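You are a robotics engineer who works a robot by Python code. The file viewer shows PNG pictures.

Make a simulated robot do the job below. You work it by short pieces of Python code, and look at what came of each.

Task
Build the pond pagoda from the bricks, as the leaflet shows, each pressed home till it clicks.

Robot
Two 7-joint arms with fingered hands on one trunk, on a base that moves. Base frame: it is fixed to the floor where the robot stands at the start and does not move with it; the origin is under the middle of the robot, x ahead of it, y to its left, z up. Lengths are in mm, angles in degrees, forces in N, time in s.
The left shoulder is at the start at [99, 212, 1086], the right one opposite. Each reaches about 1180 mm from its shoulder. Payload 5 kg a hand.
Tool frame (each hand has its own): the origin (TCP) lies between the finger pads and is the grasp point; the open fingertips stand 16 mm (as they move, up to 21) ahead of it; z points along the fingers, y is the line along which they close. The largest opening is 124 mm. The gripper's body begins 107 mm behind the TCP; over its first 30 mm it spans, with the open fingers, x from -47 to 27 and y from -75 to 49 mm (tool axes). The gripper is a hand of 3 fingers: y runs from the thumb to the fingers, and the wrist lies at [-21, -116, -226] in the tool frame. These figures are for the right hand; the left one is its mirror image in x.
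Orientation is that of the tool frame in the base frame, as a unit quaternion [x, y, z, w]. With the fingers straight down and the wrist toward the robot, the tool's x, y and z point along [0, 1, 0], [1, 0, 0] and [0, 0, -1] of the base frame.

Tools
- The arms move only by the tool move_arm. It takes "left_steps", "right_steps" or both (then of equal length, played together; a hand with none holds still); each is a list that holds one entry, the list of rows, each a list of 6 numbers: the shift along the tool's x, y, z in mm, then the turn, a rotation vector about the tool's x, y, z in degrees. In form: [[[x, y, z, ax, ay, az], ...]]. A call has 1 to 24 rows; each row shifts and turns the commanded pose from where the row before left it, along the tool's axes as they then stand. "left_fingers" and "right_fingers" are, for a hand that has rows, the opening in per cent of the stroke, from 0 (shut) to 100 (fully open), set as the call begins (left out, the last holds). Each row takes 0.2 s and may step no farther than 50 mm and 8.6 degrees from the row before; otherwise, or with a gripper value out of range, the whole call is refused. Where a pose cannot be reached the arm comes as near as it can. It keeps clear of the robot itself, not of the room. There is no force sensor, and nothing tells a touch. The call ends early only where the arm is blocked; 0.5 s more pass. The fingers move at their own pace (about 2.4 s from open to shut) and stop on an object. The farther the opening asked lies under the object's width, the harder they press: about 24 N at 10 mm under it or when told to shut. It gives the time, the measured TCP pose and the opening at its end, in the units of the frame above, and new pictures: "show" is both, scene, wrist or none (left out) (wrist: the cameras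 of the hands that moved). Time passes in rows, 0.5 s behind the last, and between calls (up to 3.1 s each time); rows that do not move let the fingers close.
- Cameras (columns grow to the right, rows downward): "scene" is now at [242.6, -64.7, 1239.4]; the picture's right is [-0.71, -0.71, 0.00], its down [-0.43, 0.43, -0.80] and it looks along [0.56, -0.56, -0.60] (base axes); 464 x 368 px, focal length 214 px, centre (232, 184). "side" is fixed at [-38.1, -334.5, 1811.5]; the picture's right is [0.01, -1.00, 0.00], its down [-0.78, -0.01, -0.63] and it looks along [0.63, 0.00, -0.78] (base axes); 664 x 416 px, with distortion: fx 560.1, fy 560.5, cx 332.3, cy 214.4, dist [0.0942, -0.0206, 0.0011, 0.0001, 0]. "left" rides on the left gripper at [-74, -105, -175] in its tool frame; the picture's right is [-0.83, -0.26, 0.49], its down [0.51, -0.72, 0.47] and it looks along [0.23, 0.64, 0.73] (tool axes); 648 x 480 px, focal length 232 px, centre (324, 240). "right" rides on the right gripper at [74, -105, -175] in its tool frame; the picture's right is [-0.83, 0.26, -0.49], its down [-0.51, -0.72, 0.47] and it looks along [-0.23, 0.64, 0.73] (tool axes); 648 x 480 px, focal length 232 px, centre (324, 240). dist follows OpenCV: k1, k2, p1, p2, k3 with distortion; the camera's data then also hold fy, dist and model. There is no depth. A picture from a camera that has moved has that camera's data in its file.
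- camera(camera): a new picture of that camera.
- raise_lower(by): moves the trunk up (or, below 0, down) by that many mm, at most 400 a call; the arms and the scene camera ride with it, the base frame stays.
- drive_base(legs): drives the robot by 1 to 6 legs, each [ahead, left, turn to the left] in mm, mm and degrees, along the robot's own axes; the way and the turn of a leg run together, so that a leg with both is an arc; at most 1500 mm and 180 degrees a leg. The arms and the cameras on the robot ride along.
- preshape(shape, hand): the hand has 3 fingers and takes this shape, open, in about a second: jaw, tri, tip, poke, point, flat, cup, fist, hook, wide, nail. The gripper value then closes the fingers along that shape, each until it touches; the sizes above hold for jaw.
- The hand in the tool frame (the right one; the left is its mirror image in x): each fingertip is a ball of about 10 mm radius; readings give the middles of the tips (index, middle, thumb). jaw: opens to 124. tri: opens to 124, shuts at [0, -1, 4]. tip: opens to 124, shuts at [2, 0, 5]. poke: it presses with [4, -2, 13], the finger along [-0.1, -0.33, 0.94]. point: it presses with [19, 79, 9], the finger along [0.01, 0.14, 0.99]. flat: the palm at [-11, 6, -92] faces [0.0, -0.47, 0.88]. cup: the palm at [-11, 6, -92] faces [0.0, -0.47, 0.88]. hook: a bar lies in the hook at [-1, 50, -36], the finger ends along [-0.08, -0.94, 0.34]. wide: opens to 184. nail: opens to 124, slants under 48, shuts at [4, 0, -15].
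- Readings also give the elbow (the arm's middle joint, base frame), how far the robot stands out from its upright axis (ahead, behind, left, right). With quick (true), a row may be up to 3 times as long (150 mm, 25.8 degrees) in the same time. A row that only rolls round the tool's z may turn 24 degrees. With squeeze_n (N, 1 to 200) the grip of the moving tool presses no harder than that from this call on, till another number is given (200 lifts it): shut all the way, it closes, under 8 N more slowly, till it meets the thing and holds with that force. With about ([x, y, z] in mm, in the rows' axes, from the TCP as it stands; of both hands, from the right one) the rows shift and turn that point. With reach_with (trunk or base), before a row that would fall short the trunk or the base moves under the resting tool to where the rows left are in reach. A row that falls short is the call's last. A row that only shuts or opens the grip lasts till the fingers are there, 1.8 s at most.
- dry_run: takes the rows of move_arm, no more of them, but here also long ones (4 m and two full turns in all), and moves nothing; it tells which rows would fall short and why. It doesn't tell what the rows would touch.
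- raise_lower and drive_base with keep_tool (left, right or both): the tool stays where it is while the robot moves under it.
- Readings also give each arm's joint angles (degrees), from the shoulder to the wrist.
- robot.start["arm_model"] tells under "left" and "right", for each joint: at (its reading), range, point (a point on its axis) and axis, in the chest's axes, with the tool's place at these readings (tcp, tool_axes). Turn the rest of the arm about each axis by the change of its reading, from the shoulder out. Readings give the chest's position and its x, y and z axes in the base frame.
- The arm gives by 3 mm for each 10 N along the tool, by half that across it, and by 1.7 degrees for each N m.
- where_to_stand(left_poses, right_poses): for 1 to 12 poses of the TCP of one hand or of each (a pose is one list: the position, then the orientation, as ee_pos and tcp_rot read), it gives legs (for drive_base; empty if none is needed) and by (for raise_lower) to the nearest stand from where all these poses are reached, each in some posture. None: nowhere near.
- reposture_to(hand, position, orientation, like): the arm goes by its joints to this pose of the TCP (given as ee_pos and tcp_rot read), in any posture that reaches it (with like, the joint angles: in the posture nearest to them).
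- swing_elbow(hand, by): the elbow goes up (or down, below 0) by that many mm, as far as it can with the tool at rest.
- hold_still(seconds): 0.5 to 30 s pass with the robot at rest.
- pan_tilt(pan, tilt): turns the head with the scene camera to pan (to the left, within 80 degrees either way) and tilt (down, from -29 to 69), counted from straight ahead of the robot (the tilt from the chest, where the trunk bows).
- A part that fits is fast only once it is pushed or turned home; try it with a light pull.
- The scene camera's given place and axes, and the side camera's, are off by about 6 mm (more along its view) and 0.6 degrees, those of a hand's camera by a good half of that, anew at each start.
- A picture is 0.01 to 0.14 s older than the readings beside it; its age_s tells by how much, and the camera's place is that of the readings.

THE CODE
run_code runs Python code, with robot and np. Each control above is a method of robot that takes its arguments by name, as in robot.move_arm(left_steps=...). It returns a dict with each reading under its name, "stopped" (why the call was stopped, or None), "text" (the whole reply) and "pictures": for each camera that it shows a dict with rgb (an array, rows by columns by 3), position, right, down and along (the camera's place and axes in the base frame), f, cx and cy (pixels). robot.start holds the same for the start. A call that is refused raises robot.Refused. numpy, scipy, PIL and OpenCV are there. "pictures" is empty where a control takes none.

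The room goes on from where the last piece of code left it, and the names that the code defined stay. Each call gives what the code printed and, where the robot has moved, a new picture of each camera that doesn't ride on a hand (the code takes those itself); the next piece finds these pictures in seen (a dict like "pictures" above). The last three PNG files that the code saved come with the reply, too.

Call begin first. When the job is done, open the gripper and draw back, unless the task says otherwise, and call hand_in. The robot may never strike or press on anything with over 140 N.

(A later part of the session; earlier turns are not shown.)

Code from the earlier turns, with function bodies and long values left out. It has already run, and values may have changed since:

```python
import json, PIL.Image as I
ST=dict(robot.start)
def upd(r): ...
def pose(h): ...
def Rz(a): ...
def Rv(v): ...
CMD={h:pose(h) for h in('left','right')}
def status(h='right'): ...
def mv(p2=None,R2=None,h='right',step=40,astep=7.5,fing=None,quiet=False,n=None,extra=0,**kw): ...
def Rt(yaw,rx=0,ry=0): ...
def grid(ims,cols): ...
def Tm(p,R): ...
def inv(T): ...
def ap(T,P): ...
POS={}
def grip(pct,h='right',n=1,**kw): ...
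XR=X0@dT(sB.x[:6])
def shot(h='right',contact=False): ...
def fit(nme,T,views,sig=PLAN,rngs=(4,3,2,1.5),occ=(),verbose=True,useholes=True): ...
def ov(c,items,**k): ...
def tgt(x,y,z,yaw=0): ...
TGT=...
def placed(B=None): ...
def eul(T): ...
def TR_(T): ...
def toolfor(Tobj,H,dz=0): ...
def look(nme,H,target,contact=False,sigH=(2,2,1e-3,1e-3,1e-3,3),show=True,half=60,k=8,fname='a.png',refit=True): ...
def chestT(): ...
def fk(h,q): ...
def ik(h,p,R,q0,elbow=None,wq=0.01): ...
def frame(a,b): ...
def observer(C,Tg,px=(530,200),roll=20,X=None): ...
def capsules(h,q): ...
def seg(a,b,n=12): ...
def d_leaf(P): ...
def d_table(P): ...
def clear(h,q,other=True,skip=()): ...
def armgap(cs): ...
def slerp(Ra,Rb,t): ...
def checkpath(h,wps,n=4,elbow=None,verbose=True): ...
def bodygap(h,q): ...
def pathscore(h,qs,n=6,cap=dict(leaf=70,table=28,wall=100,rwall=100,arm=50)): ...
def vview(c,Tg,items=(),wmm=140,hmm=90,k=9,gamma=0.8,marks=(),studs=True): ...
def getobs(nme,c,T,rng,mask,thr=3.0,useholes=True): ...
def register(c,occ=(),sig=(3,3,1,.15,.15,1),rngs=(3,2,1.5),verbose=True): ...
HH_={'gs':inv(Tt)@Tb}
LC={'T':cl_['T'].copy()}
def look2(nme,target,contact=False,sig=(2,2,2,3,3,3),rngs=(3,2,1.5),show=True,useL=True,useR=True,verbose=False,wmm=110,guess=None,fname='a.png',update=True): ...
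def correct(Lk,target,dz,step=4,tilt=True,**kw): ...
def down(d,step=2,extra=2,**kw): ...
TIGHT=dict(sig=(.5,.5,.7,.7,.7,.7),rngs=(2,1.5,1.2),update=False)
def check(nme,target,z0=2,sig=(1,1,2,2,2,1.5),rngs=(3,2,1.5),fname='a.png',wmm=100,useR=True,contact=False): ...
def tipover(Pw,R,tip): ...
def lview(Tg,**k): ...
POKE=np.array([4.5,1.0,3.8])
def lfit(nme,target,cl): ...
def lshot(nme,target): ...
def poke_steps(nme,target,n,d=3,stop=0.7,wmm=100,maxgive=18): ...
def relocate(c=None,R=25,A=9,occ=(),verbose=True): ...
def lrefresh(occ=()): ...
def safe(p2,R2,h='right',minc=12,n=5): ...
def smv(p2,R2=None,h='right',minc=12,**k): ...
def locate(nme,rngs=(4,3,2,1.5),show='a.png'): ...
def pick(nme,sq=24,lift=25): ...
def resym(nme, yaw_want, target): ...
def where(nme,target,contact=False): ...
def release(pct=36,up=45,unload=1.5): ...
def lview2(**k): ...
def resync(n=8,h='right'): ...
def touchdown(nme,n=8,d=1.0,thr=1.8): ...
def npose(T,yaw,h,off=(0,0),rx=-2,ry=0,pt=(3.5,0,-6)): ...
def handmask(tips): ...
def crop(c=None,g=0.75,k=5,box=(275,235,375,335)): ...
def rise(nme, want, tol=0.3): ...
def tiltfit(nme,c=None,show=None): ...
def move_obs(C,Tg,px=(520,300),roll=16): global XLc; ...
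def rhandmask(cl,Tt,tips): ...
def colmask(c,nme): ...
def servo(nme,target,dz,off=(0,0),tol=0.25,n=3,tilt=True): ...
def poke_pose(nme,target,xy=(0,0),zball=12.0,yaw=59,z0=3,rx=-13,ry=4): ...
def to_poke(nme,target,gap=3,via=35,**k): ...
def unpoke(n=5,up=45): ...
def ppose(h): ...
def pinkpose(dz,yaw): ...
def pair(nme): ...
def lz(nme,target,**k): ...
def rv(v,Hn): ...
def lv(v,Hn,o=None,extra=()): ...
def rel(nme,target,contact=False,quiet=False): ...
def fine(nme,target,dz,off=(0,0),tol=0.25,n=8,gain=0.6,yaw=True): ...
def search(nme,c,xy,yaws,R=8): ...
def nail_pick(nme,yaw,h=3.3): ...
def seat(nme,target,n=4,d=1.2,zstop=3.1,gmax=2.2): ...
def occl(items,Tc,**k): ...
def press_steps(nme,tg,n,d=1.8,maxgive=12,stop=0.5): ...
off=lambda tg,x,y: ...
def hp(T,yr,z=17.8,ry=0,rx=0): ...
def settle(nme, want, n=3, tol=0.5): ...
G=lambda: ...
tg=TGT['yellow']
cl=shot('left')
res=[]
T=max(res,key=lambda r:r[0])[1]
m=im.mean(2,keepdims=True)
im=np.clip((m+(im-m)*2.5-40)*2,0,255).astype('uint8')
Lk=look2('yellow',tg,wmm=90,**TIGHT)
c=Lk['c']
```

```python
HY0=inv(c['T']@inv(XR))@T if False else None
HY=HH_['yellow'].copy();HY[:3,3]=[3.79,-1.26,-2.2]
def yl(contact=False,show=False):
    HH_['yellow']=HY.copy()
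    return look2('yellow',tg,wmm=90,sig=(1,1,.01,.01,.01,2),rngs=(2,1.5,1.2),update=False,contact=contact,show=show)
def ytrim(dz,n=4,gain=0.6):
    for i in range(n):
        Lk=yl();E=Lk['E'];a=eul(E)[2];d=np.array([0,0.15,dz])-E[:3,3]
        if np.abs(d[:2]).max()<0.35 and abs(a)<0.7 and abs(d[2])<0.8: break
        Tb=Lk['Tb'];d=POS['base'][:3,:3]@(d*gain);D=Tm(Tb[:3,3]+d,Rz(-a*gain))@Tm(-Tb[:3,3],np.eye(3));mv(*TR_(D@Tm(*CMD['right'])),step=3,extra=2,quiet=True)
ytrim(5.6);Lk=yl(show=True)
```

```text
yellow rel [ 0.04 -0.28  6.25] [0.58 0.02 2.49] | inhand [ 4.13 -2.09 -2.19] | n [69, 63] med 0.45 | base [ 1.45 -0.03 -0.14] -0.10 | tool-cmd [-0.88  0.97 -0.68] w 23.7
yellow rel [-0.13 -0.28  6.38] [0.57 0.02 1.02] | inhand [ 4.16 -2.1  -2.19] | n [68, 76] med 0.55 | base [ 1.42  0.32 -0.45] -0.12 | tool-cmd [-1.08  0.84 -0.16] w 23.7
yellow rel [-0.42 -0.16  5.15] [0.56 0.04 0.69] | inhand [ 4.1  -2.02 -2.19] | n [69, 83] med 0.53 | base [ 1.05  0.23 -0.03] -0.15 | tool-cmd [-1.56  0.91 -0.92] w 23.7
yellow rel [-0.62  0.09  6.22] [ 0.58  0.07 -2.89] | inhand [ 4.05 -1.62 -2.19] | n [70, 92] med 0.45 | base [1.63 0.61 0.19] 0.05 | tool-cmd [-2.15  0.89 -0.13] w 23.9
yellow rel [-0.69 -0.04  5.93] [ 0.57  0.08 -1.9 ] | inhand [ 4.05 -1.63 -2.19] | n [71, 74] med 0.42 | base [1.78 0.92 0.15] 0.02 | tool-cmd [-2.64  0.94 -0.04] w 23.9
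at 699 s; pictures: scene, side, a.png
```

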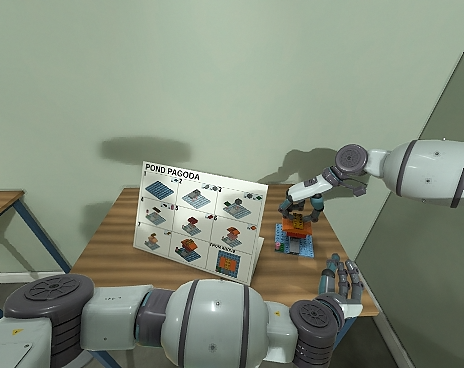

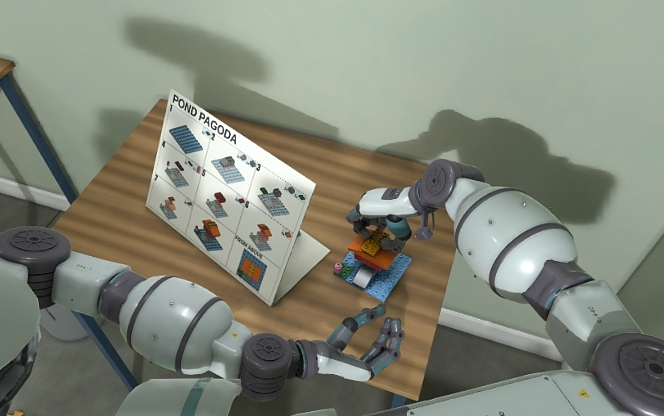

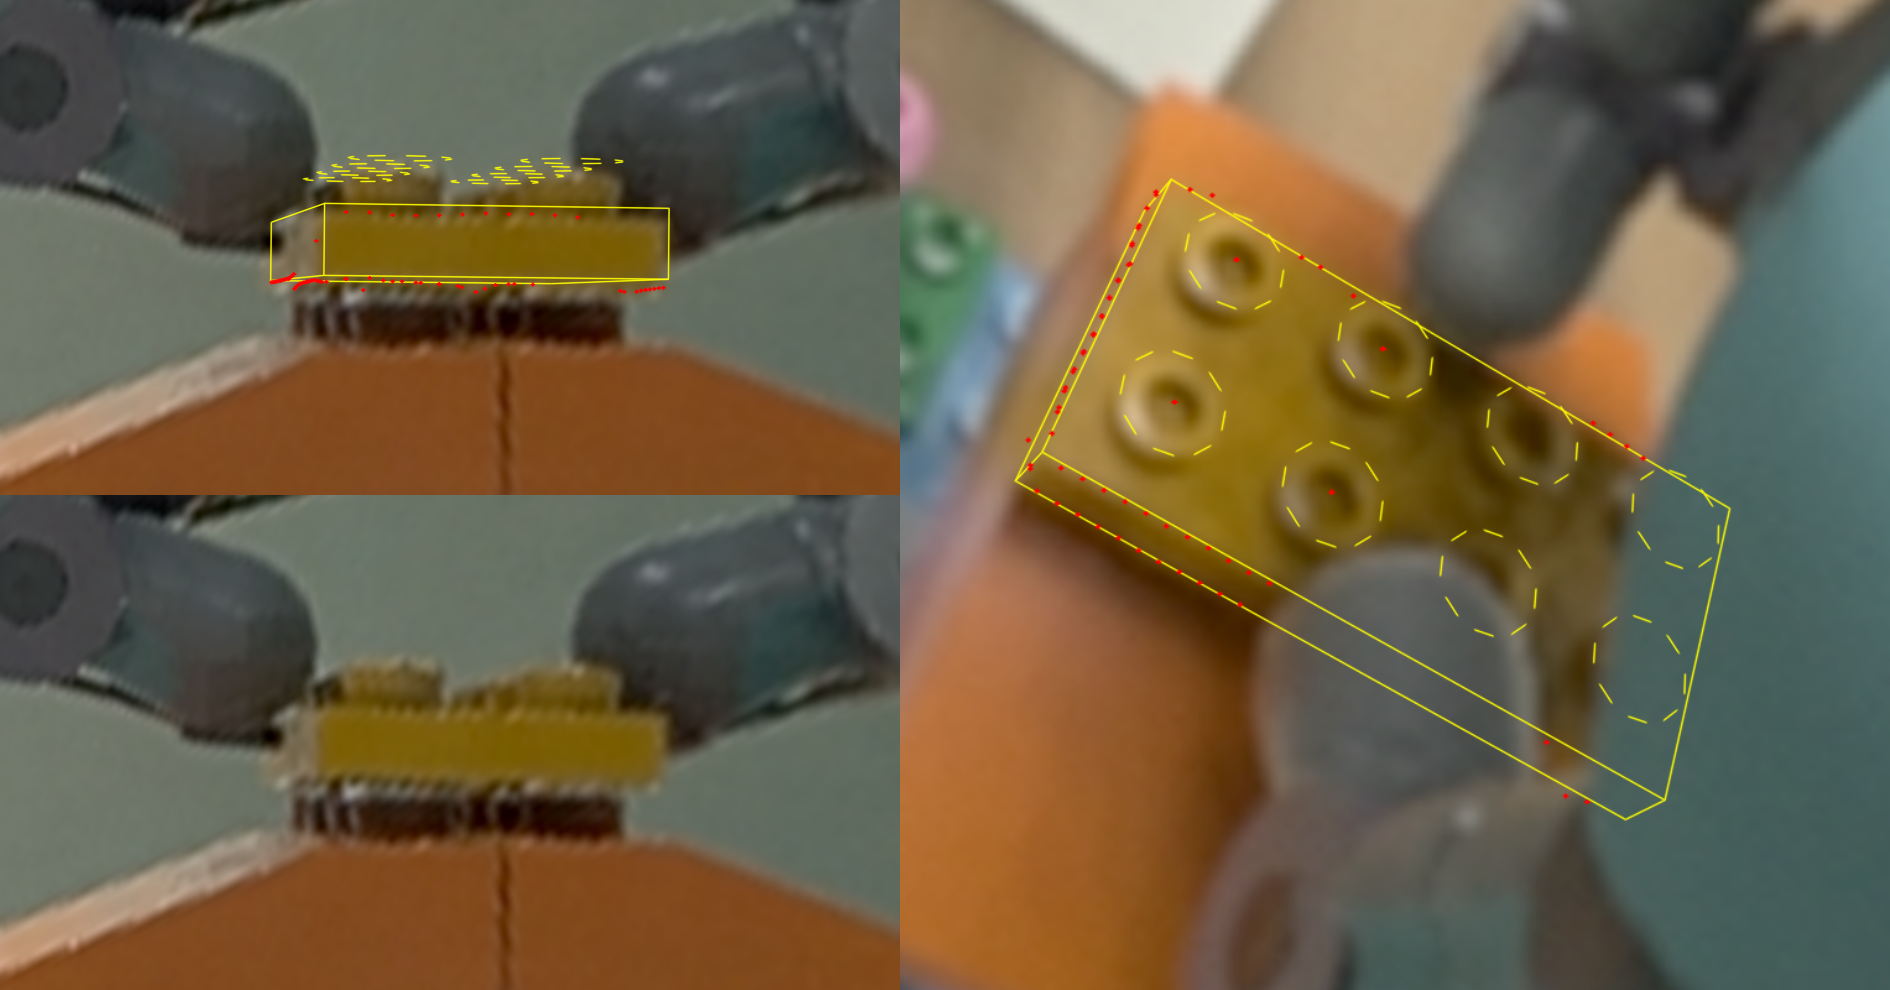

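```python
HY[:3,3]=[3.9,-1.2,-1.5]
def ynudge(dx,dy,dz,da):
    Tb=Lk['Tb'];d=POS['base'][:3,:3]@[dx,dy,dz];D=Tm(Tb[:3,3]+d,Rz(da))@Tm(-Tb[:3,3],np.eye(3));mv(*TR_(D@Tm(*CMD['right'])),step=3,extra=2,quiet=True)
ynudge(0.3,0,0.2,1.1);Lk=yl()
for i in range(4):
    upd(robot.hold_still(seconds=0.5));Lk=yl(show=(i==3))
```

```text
yellow rel [0.4  0.65 4.98] [ 0.57  0.01 -0.68] | inhand [ 3.84 -1.17 -1.5 ] | n [68, 100] med 0.31 | base [1.71 0.52 0.04] 0.04 | tool-cmd [-2.01  0.72 -0.5 ] w 23.9
yellow rel [0.4  0.63 5.06] [ 0.57  0.01 -0.86] | inhand [ 3.87 -1.2  -1.5 ] | n [72, 97] med 0.45 | base [1.7  0.52 0.  ] 0.06 | tool-cmd [-1.98  0.71 -0.42] w 23.9
yellow rel [0.4  0.65 5.09] [ 0.57  0.02 -0.83] | inhand [ 3.86 -1.19 -1.5 ] | n [73, 96] med 0.44 | base [1.71 0.53 0.02] 0.05 | tool-cmd [-1.98  0.72 -0.39] w 23.9
yellow rel [0.42 0.67 5.06] [ 0.57  0.01 -0.76] | inhand [ 3.88 -1.16 -1.5 ] | n [72, 100] med 0.46 | base [1.68 0.52 0.01] 0.08 | tool-cmd [-1.96  0.69 -0.43] w 23.9
yellow rel [0.39 0.65 5.14] [ 0.57  0.01 -0.68] | inhand [ 3.86 -1.13 -1.5 ] | n [70, 100] med 0.40 | base [ 1.73  0.58 -0.07] 0.06 | tool-cmd [-2.03  0.68 -0.35] w 23.9
at 702 s; pictures: scene, side, a.png
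```

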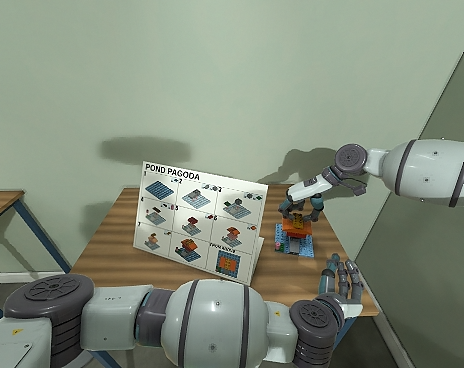

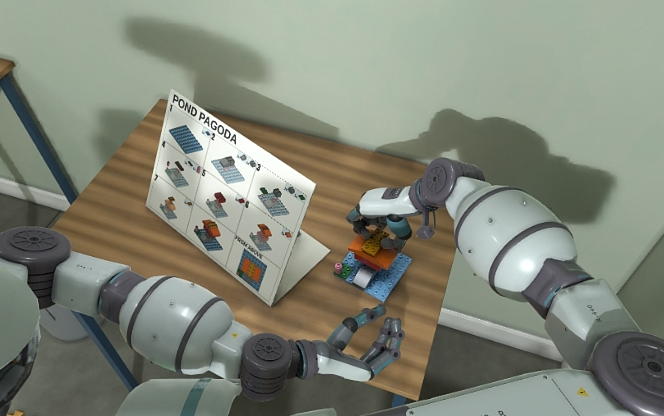

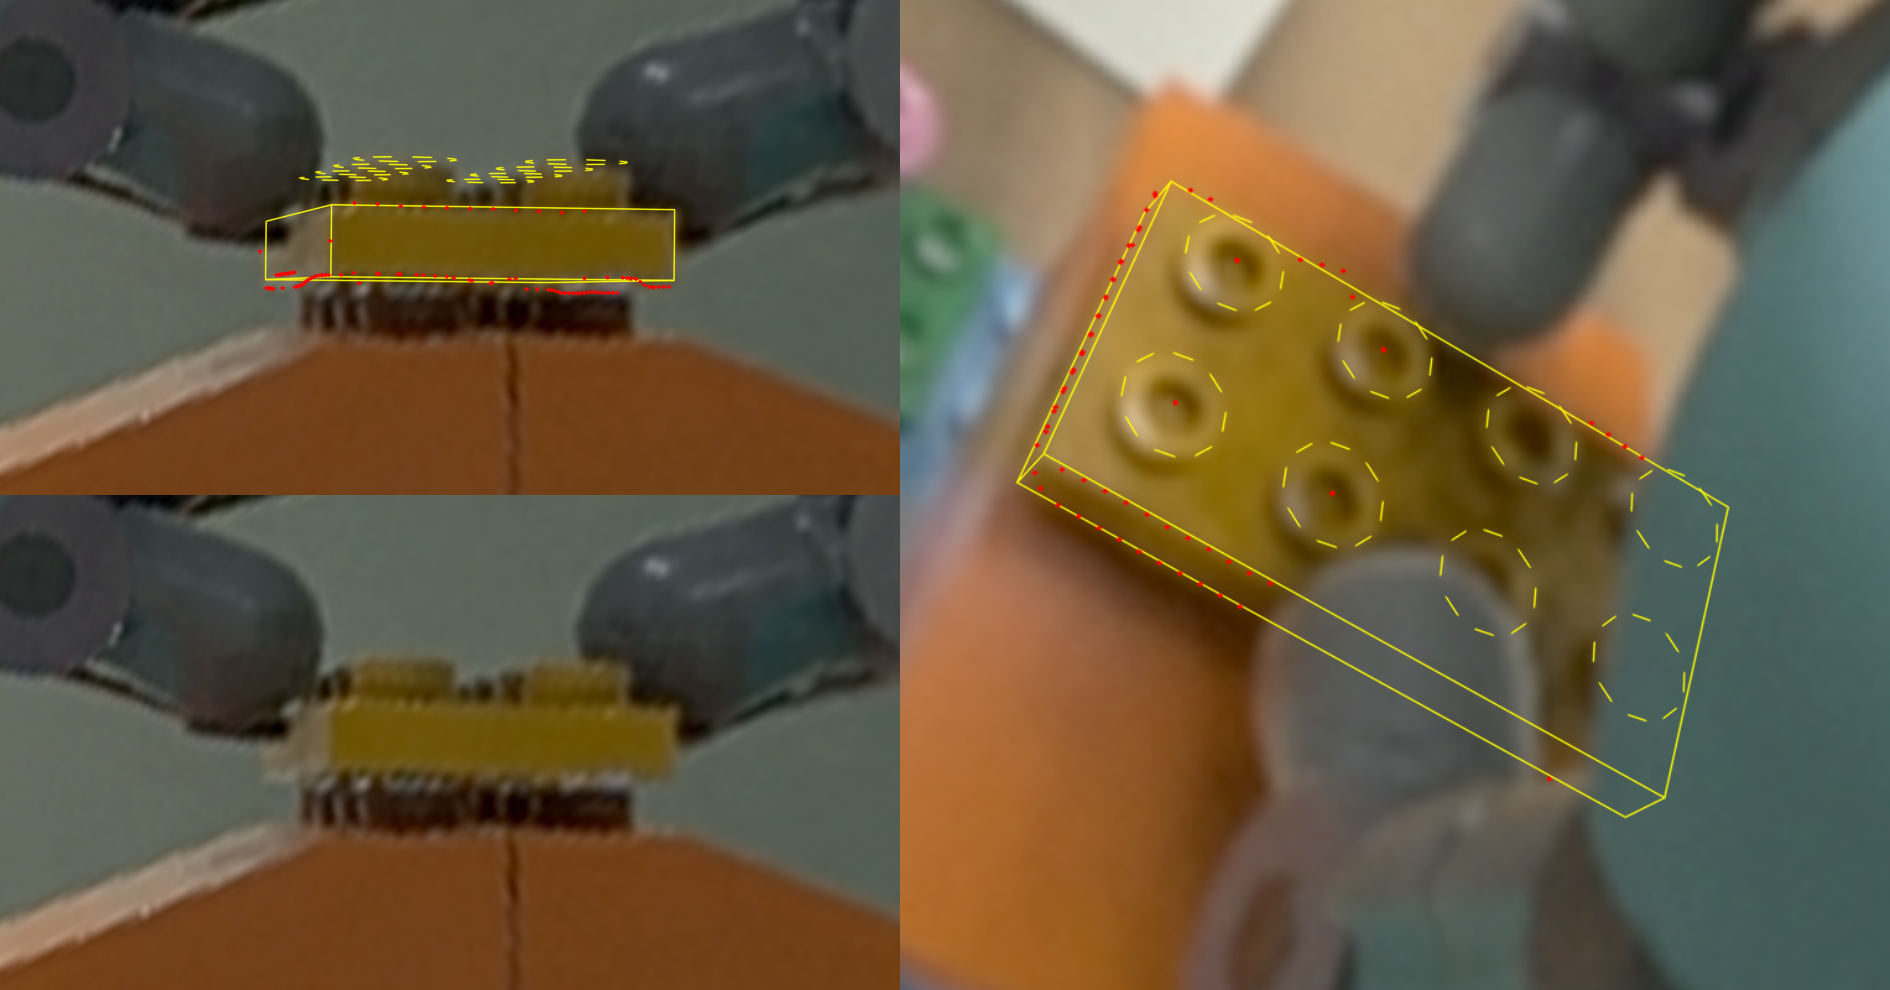

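```python
ims=[]
ynudge(-0.15,-0.25,-0.9,0.1)
for i in range(4):
    if i: down(0.9)
    Lk=yl(contact=True);ims.append(vview(Lk['cl'],ap(POS['base']@tg,[0,0,5]),wmm=70,hmm=42,k=900/70))
    if pose('right')[0][2]-CMD['right'][0][2]>2.0: break
I.fromarray(grid(ims,2)).save('a.png')
```

```text
yellow rel [-0.19  0.44  4.02] [ 0.41  0.05 -0.26] | inhand [ 3.74 -1.12 -1.5 ] | n [70, 96] med 0.40 | base [1.68 1.45 0.15] 0.05 | tool-cmd [-2.48  0.98 -0.57] w 23.9
yellow rel [0.   0.66 3.44] [ 0.42  0.04 -0.34] | inhand [ 3.68 -0.93 -1.51] | n [72, 93] med 0.17 | base [1.57 1.37 0.34] 0.16 | tool-cmd [-2.35  0.92 -0.25] w 24.3
yellow rel [-0.16  0.78  3.43] [0.42 0.03 0.1 ] | inhand [ 3.65 -0.7  -1.5 ] | n [71, 92] med 0.21 | base [1.67 1.44 0.25] 0.04 | tool-cmd [-2.56  0.93  0.64] w 24.4
yellow rel [0.07 1.26 2.79] [0.42 0.05 0.44] | inhand [ 3.37 -0.11 -1.52] | n [70, 47] med 0.32 | base [1.43 1.13 0.5 ] 0.00 | tool-cmd [-2.66  0.85  0.89] w 24.7
at 705 s; pictures: scene, side, a.png
```

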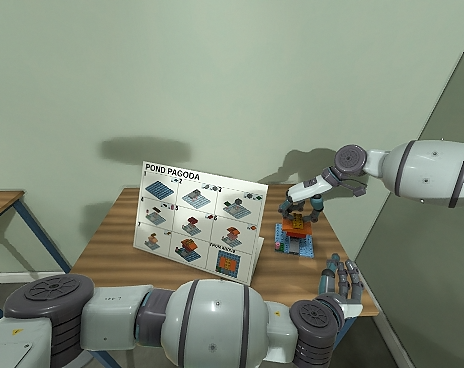

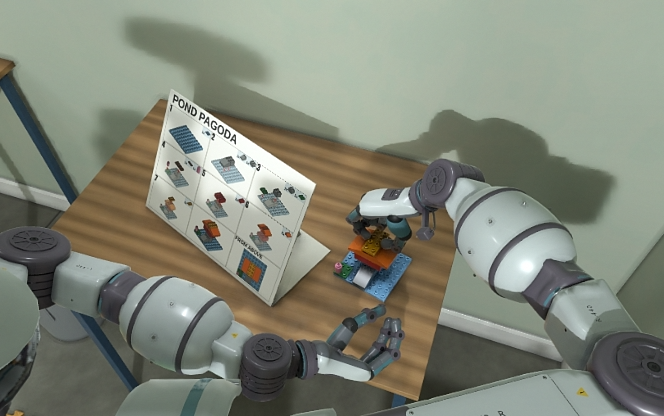

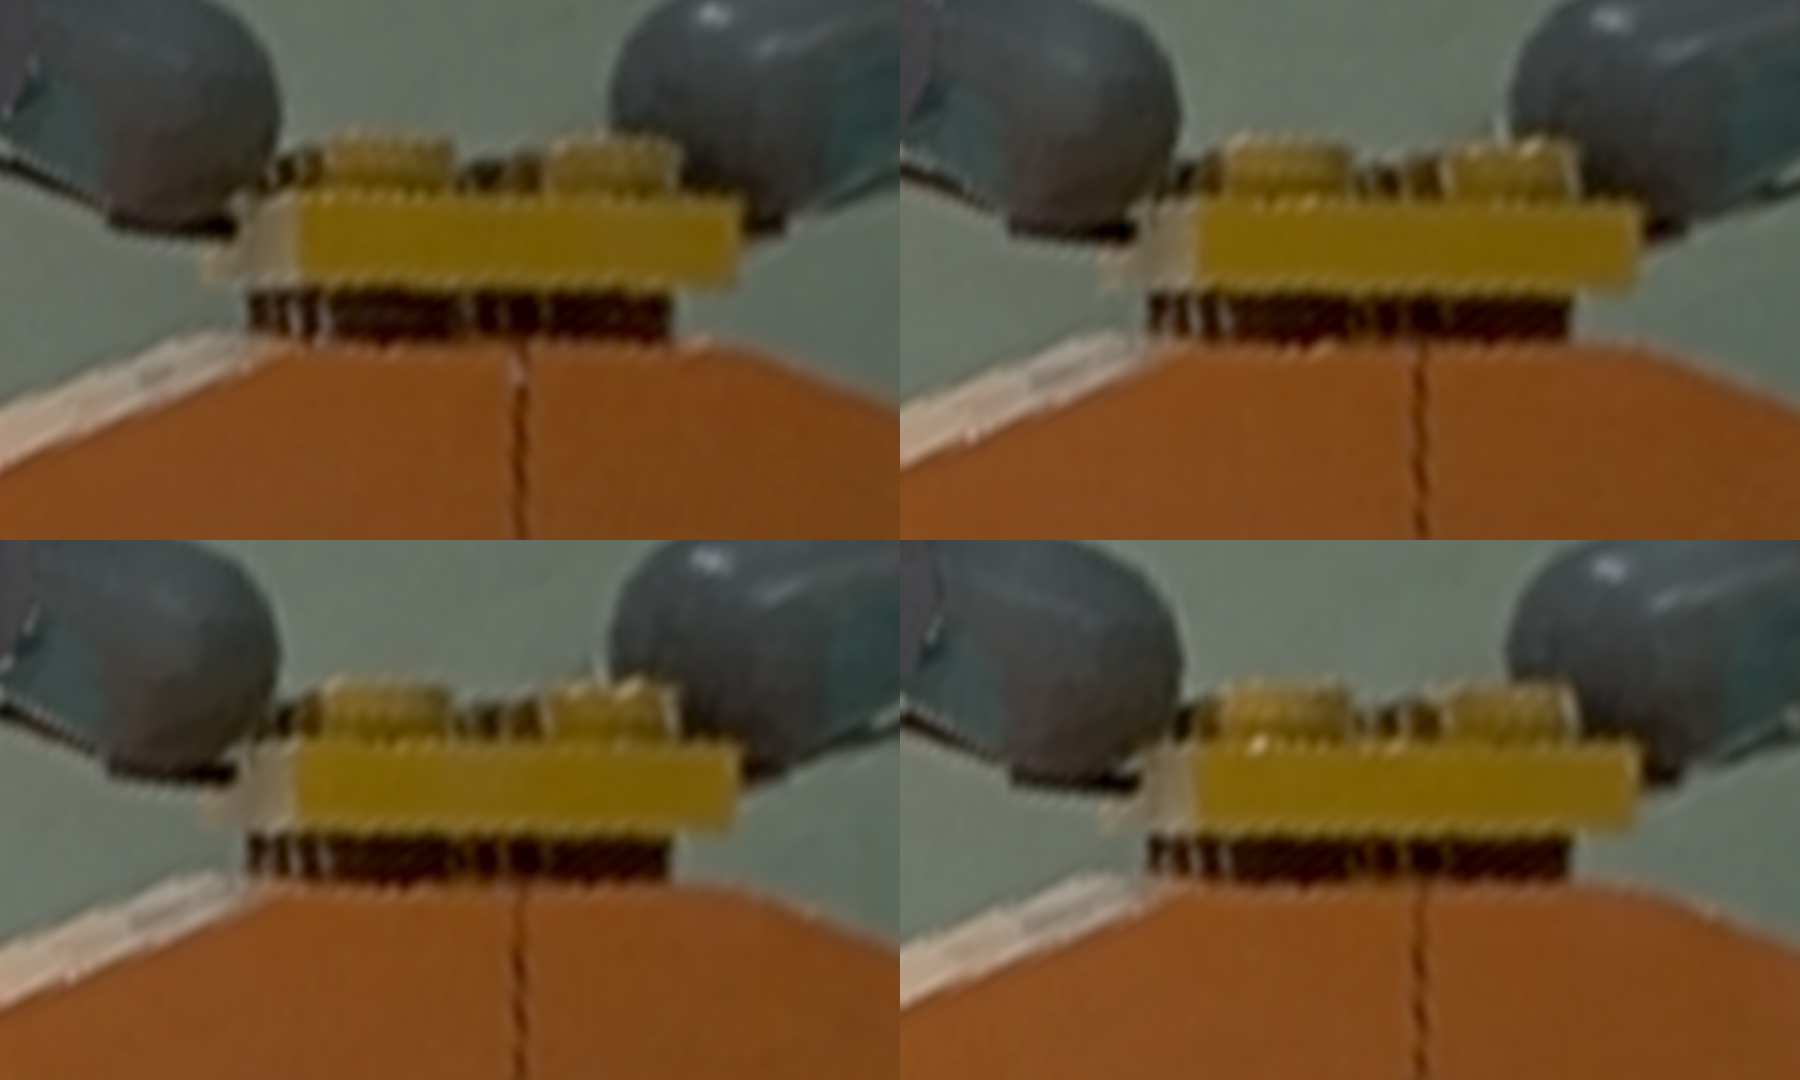

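```python
down(-0.8);grip(29,n=3)
mv(CMD['right'][0]+[0,0,10],step=3,quiet=True);smv(CMD['right'][0]+[25,-25,35],step=10,extra=1)
occ=[('yellow',POS['base']@tg@Tm((0,0,3),np.eye(3)))]
relocate(occ=occ);lrefresh(occ);Lk=check('yellow',tg,z0=3.4,wmm=90,sig=(1,1,.5,.7,.7,1.5),rngs=(2,1.5,1.2))
```

```text
right [ 674.7 -440.9  895.8] elbow [215.8, -670.4, 1179.6] err [ 0.08  1.33 -0.61] {}
  fit base edges 75 holes 15 med 0.09 dx [-1.04  1.74 -0.51  0.01 -0.01  0.18] -> [ 645.39 -416.27  760.29] [  0.01  -0.01 -32.06]
base moved [1.96 0.74 0.  ] 0.18 now [ 645.39 -416.27  760.8 ] -32.06
  fit base edges 65 holes 4 med 0.19 dx [-0.61 -0.26  0.42 -0.03 -0.05 -0.18] -> [ 644.73 -416.17  761.22] [ -0.03  -0.05 -32.24]
yellow rel [-0.2   0.63  3.4 ] [-0.2   0.13  0.29] | inhand [35.76  6.56 45.  ] | n [94, 74] med 0.16 | base [-0.01  0.02 -0.48] 0.01 | tool-cmd [-0.16  0.53  0.19] w 35.8
at 710 s; pictures: scene, side, a.png
```

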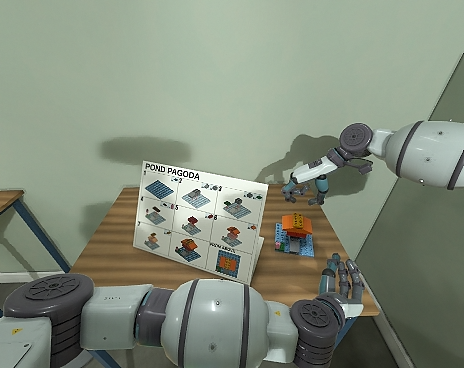

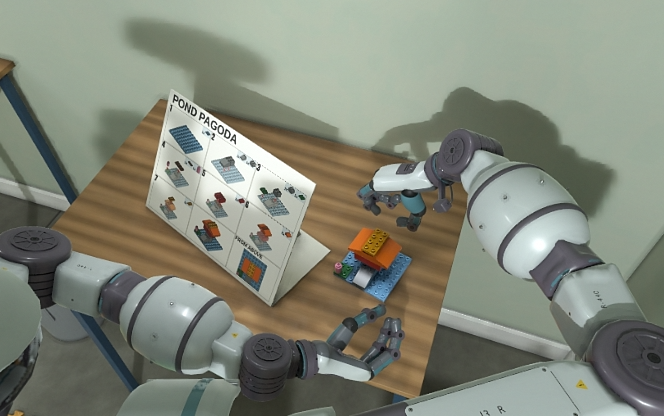

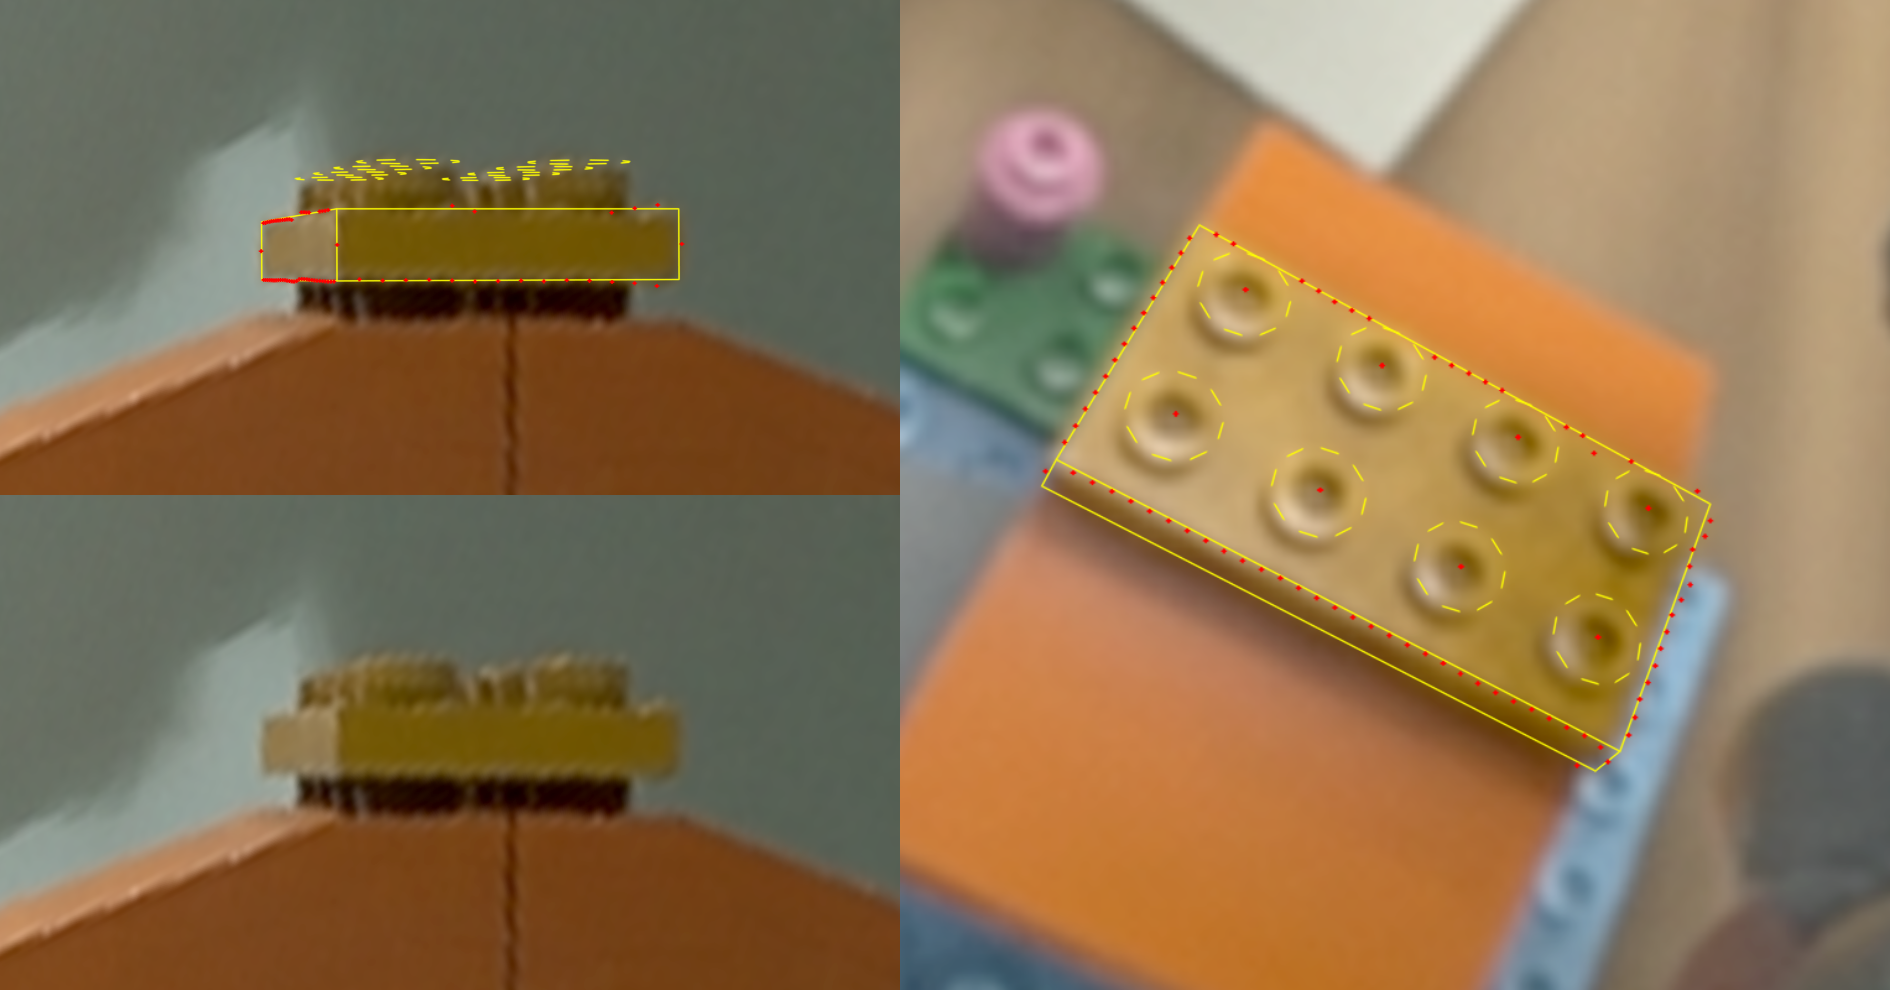

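```python
kw=dict(xy=(-2.5,0.5),zball=12,yaw=-32,z0=3.4,rx=-13,ry=4)
pp,Rp=poke_pose('yellow',tg,**kw)
checkpath('right',[((660,-460,920),Rt(10,-8,4)),(pp+[0,0,35],Rp),(pp-[0,0,5],Rp)],n=3)
```

```text
[ 660. -460.  920.] [107.  89. -88. 116.  70. -37.  27.] [ 119. -689. 1198.] {'leaf': (128, 'palm'), 'table': (208, 'palm'), 'wall': (257, 'fing'), 'rwall': (126, 'upper'), 'arm': (117, 'thumb')}
[ 639.5  -417.59  910.36] [104.  81. -89. 132.  28. -76.  95.] [ 182. -679. 1178.] {'leaf': (83, 'palm'), 'table': (198, 'palm'), 'wall': (291, 'fing'), 'rwall': (157, 'upper'), 'arm': (83, 'thumb')}
[ 639.5  -417.59  870.36] [101.  80. -91. 130.  23. -74.  99.] [ 189. -677. 1168.] {'leaf': (80, 'cam'), 'table': (158, 'palm'), 'wall': (291, 'fing'), 'rwall': (161, 'upper'), 'arm': (66, 'thumb')}
worst {'leaf': (80, 'cam'), 'table': (158, 'palm'), 'wall': (257, 'fing'), 'rwall': (126, 'upper'), 'arm': (66, 'thumb')}
at 710 s; pictures: none, as the robot has not moved
```

```python
smv((660,-460,920),Rt(10,-8,4),step=20,astep=6)
upd(robot.preshape(shape='poke',hand='right'));upd(robot.hold_still(seconds=1))
smv(pp+[0,0,35],Rp,step=15,astep=5);smv(pp+[0,0,4],Rp,step=8,extra=2)
c=shot();register(c,occ);Tt=c['T']@inv(XR);print('ball in plate frame',ap(inv(POS['base']@tg)@Tt,POKE),ST['right_fingertips'][0]);status()
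I.fromarray(np.hstack([lz('yellow',tg,wmm=100,hmm=90,k=8),ov(c,[('yellow',POS['base']@tg@Tm((0,0,3.4),np.eye(3)))],half=45,k=8,gamma=0.7)])).save('a.png')
```

```text
right [ 661.4 -458.6  919.1] elbow [119.8, -689.1, 1198.8] err [ 1.4  1.4 -0.9] {}
right [ 639.5 -416.2  908.9] elbow [181.9, -679.6, 1182.0] err [-0.    1.39 -1.46] {'leaf': (83, 'palm'), 'arm': (81, 'thumb')}
right [ 639.4 -417.5  879.6] elbow [186.4, -676.7, 1170.1] err [-0.1   0.09  0.24] {'leaf': (85, 'palm'), 'arm': (69, 'thumb')}
  fit base edges 52 holes 12 med 0.15 dx [-1.31  0.65  0.11  0.07  0.   -0.46] -> [ 644.63 -415.03  760.91] [  0.07   0.   -32.52]
ball in plate frame [-1.28  0.21 25.57] [6.4, -8.0, 1.1]
t719 right [ 639.4 -417.5  879.6] err [-0.1   0.09  0.24] [-0.1   0.15  0.33] w 0.1 q [98.9, 80.2, -88.5, 130.2, 23.7, -74.5, 97.5] elbow [ 186.4 -676.7 1170.1] wall 231
at 719 s; pictures: scene, side, a.png
```

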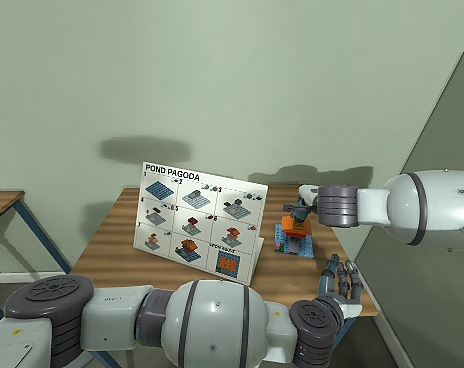

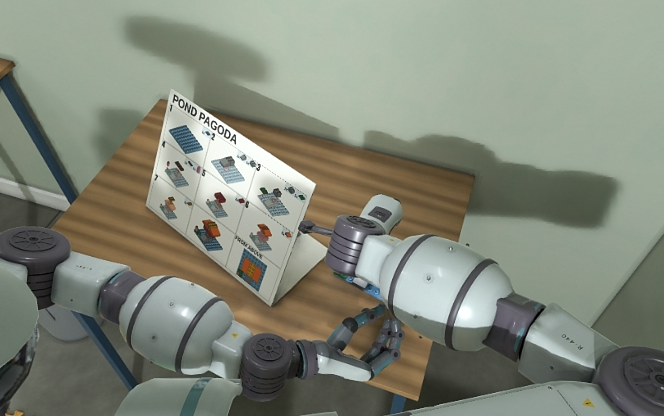

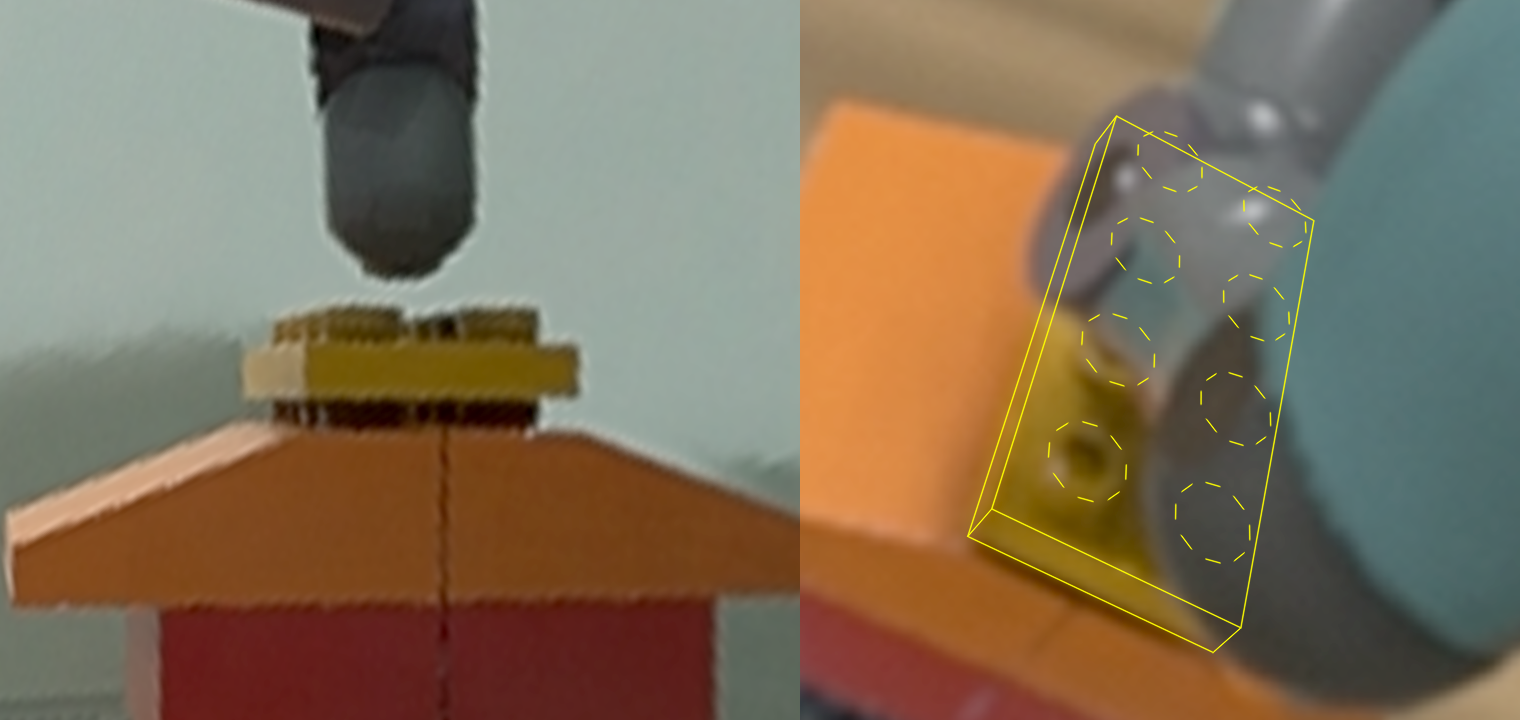

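```python
print(ST['right_fingertips'],ST['right_shape'])
smv(CMD['right'][0]+[0,0,35],step=10,extra=1);print(ST['right_fingertips'])
r=upd(robot.preshape(shape='poke',hand='right'));print(ST['right_fingertips'],r['stopped'])
for i in range(3): upd(robot.hold_still(seconds=1));print(ST['right_fingertips'],ST['right_width'])
```

```text
[[6.4, -8.0, 1.1], [-13.6, -4.1, -56.7], [21.5, 3.6, -43.7]] poke
right [ 641.  -416.7  914. ] elbow [182.8, -677.2, 1181.2] err [ 1.5   0.89 -0.36] {'leaf': (80, 'palm'), 'arm': (84, 'thumb')}
[[6.4, -8.0, 1.1], [-13.6, -4.1, -56.7], [22.5, 2.7, -42.5]]
[[6.4, -8.0, 1.1], [-13.6, -4.1, -56.7], [22.5, 2.7, -42.5]] None
[[6.4, -8.0, 1.1], [-13.6, -4.1, -56.7], [22.5, 2.7, -42.5]] 0.1
[[6.4, -8.0, 1.1], [-13.6, -4.1, -56.7], [22.5, 2.7, -42.5]] 0.1
[[6.4, -8.0, 1.1], [-13.6, -4.1, -56.7], [22.5, 2.7, -42.5]] 0.1
at 724 s; pictures: scene, side
```

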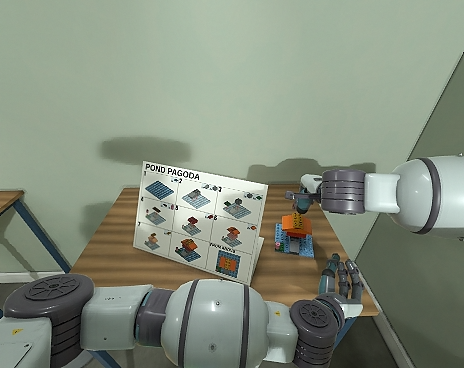

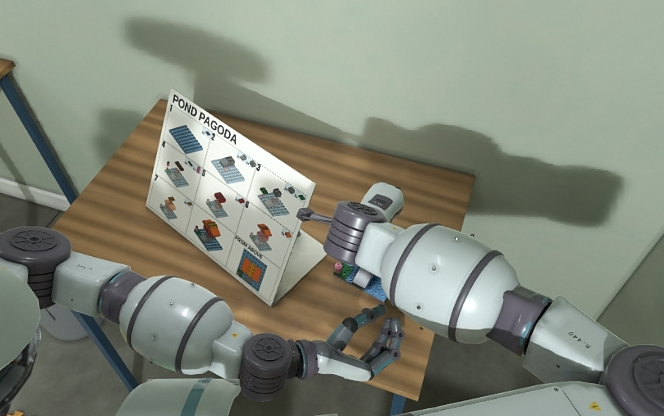

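```python
smv(CMD['right'][0]+[0,-10,15],step=10)
upd(robot.preshape(shape='jaw',hand='right'));upd(robot.hold_still(seconds=1));print(ST['right_fingertips'])
grip(100,n=1,squeeze_n=30)
upd(robot.preshape(shape='poke',hand='right'));print(ST['right_fingertips'])
for i in range(2): upd(robot.hold_still(seconds=1));print(ST['right_fingertips'],ST['right_width'])
```

```text
right [ 639.2 -427.   929.9] elbow [171.5, -681.7, 1187.9] err [-0.3   0.59  0.54] {}
[[8.1, 69.2, 4.5], [-16.5, 70.8, 4.3], [0.3, -71.9, 1.8]]
[[3.2, 5.2, 5.1], [-12.9, -4.2, -54.3], [15.0, 0.2, -47.2]]
[[3.7, 1.2, 3.5], [-13.5, -4.0, -56.4], [7.8, -3.9, -49.5]] 0.0
[[3.7, 1.2, 3.5], [-13.5, -4.0, -56.4], [7.8, -3.9, -49.5]] 0.0
at 731 s; pictures: scene, side
```

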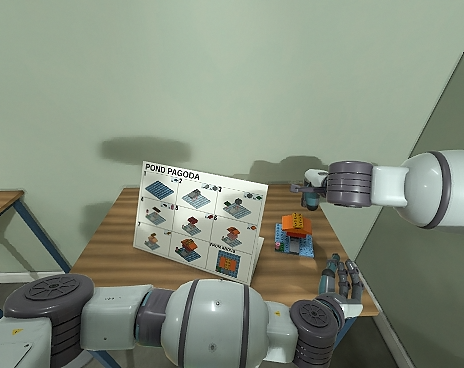

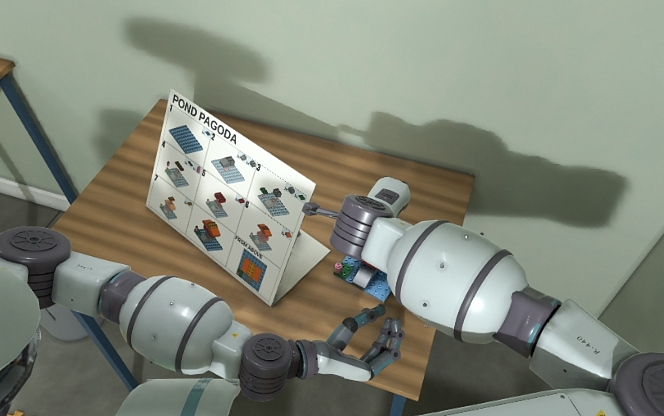

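```python
kw['xy']=(-3.2,0.7);pp,Rp=poke_pose('yellow',tg,**kw)
smv(pp+[0,0,25],Rp,step=12);smv(pp+[0,0,3],Rp,step=6,extra=2)
c=shot();register(c,occ);Tt=c['T']@inv(XR);print('ball in plate frame',ap(inv(POS['base']@tg)@Tt,POKE),ST['right_fingertips']);status()
I.fromarray(lz('yellow',tg,wmm=100,hmm=80,k=9)).save('a.png')
```

```text
right [ 639.  -416.7  901.4] elbow [187.5, -678.7, 1174.6] err [-0.02  0.35  1.04] {'leaf': (81, 'palm'), 'arm': (79, 'thumb')}
right [ 638.6 -416.8  878.3] elbow [189.3, -676.1, 1171.7] err [-0.42  0.25 -0.06] {'leaf': (84, 'palm'), 'arm': (69, 'thumb')}
  fit base edges 51 holes 15 med 0.14 dx [-0.75  0.64  0.35  0.08  0.   -0.43] -> [ 645.09 -415.33  761.15] [  0.08   0.   -32.49]
ball in plate frame [-2.57  0.4  24.12] [[3.7, 1.2, 3.5], [-13.5, -4.0, -56.4], [7.8, -3.9, -49.5]]
t734 right [ 638.6 -416.8  878.3] err [-0.42  0.25 -0.06] [-0.1   0.15  0.33] w 0.0 q [101.8, 80.3, -91.2, 130.5, 23.9, -74.5, 97.9] elbow [ 189.3 -676.1 1171.7] wall 232
at 734 s; pictures: scene, side, a.png
```

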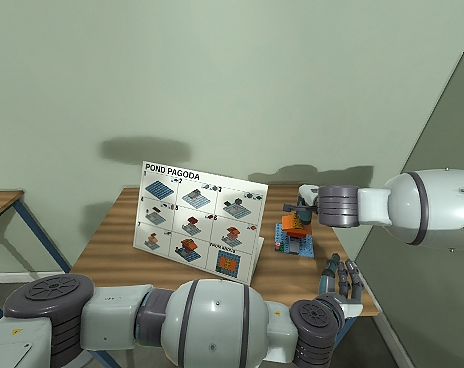

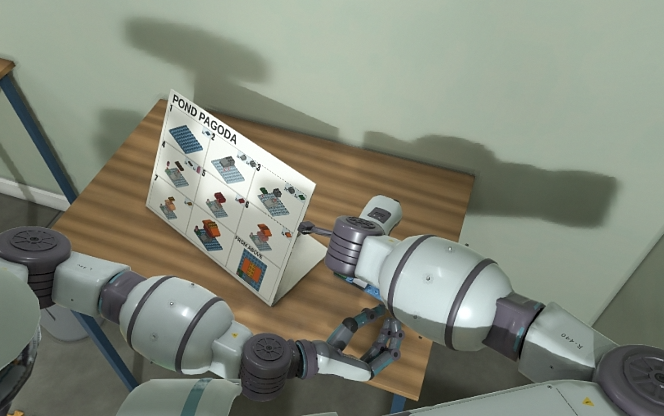

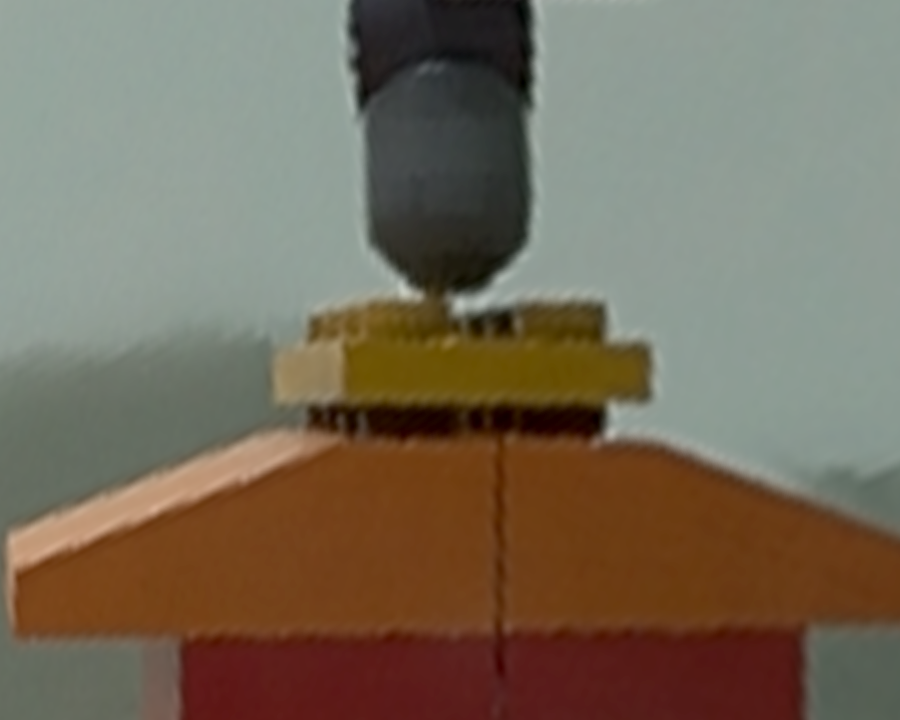

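```python
PD=POS['base'][:3,:3]@np.array([0.11,0.035,-1.])
def ypress(n,d=2.0,maxgive=12):
    ims=[]
    for i in range(n):
        mv(CMD['right'][0]+PD*d,step=1.5,extra=2,quiet=True);give=pose('right')[0]-CMD['right'][0]
        print('give',POS['base'][:3,:3].T@give,'tip',ST['right_fingertips'][0]);ims.append(lz('yellow',tg,wmm=80,hmm=60,k=600/80))
        if give[2]>maxgive: break
    I.fromarray(grid(ims[-6:],3)).save('a.png')
down(2.0);ypress(6,2.0,10)
```

```text
give [0.71 1.05 0.24] tip [3.7, 1.2, 3.5]
give [-0.03  1.24  1.14] tip [4.8, 1.3, 3.5]
give [-1.22 -0.85  3.74] tip [4.8, 1.3, 3.5]
give [-0.95  0.92  3.64] tip [4.6, -0.5, 3.7]
give [-1.32  1.11  5.24] tip [4.7, 1.7, 4.2]
give [-0.92  0.6   7.84] tip [4.7, 1.7, 4.2]
at 740 s; pictures: scene, side, a.png
```

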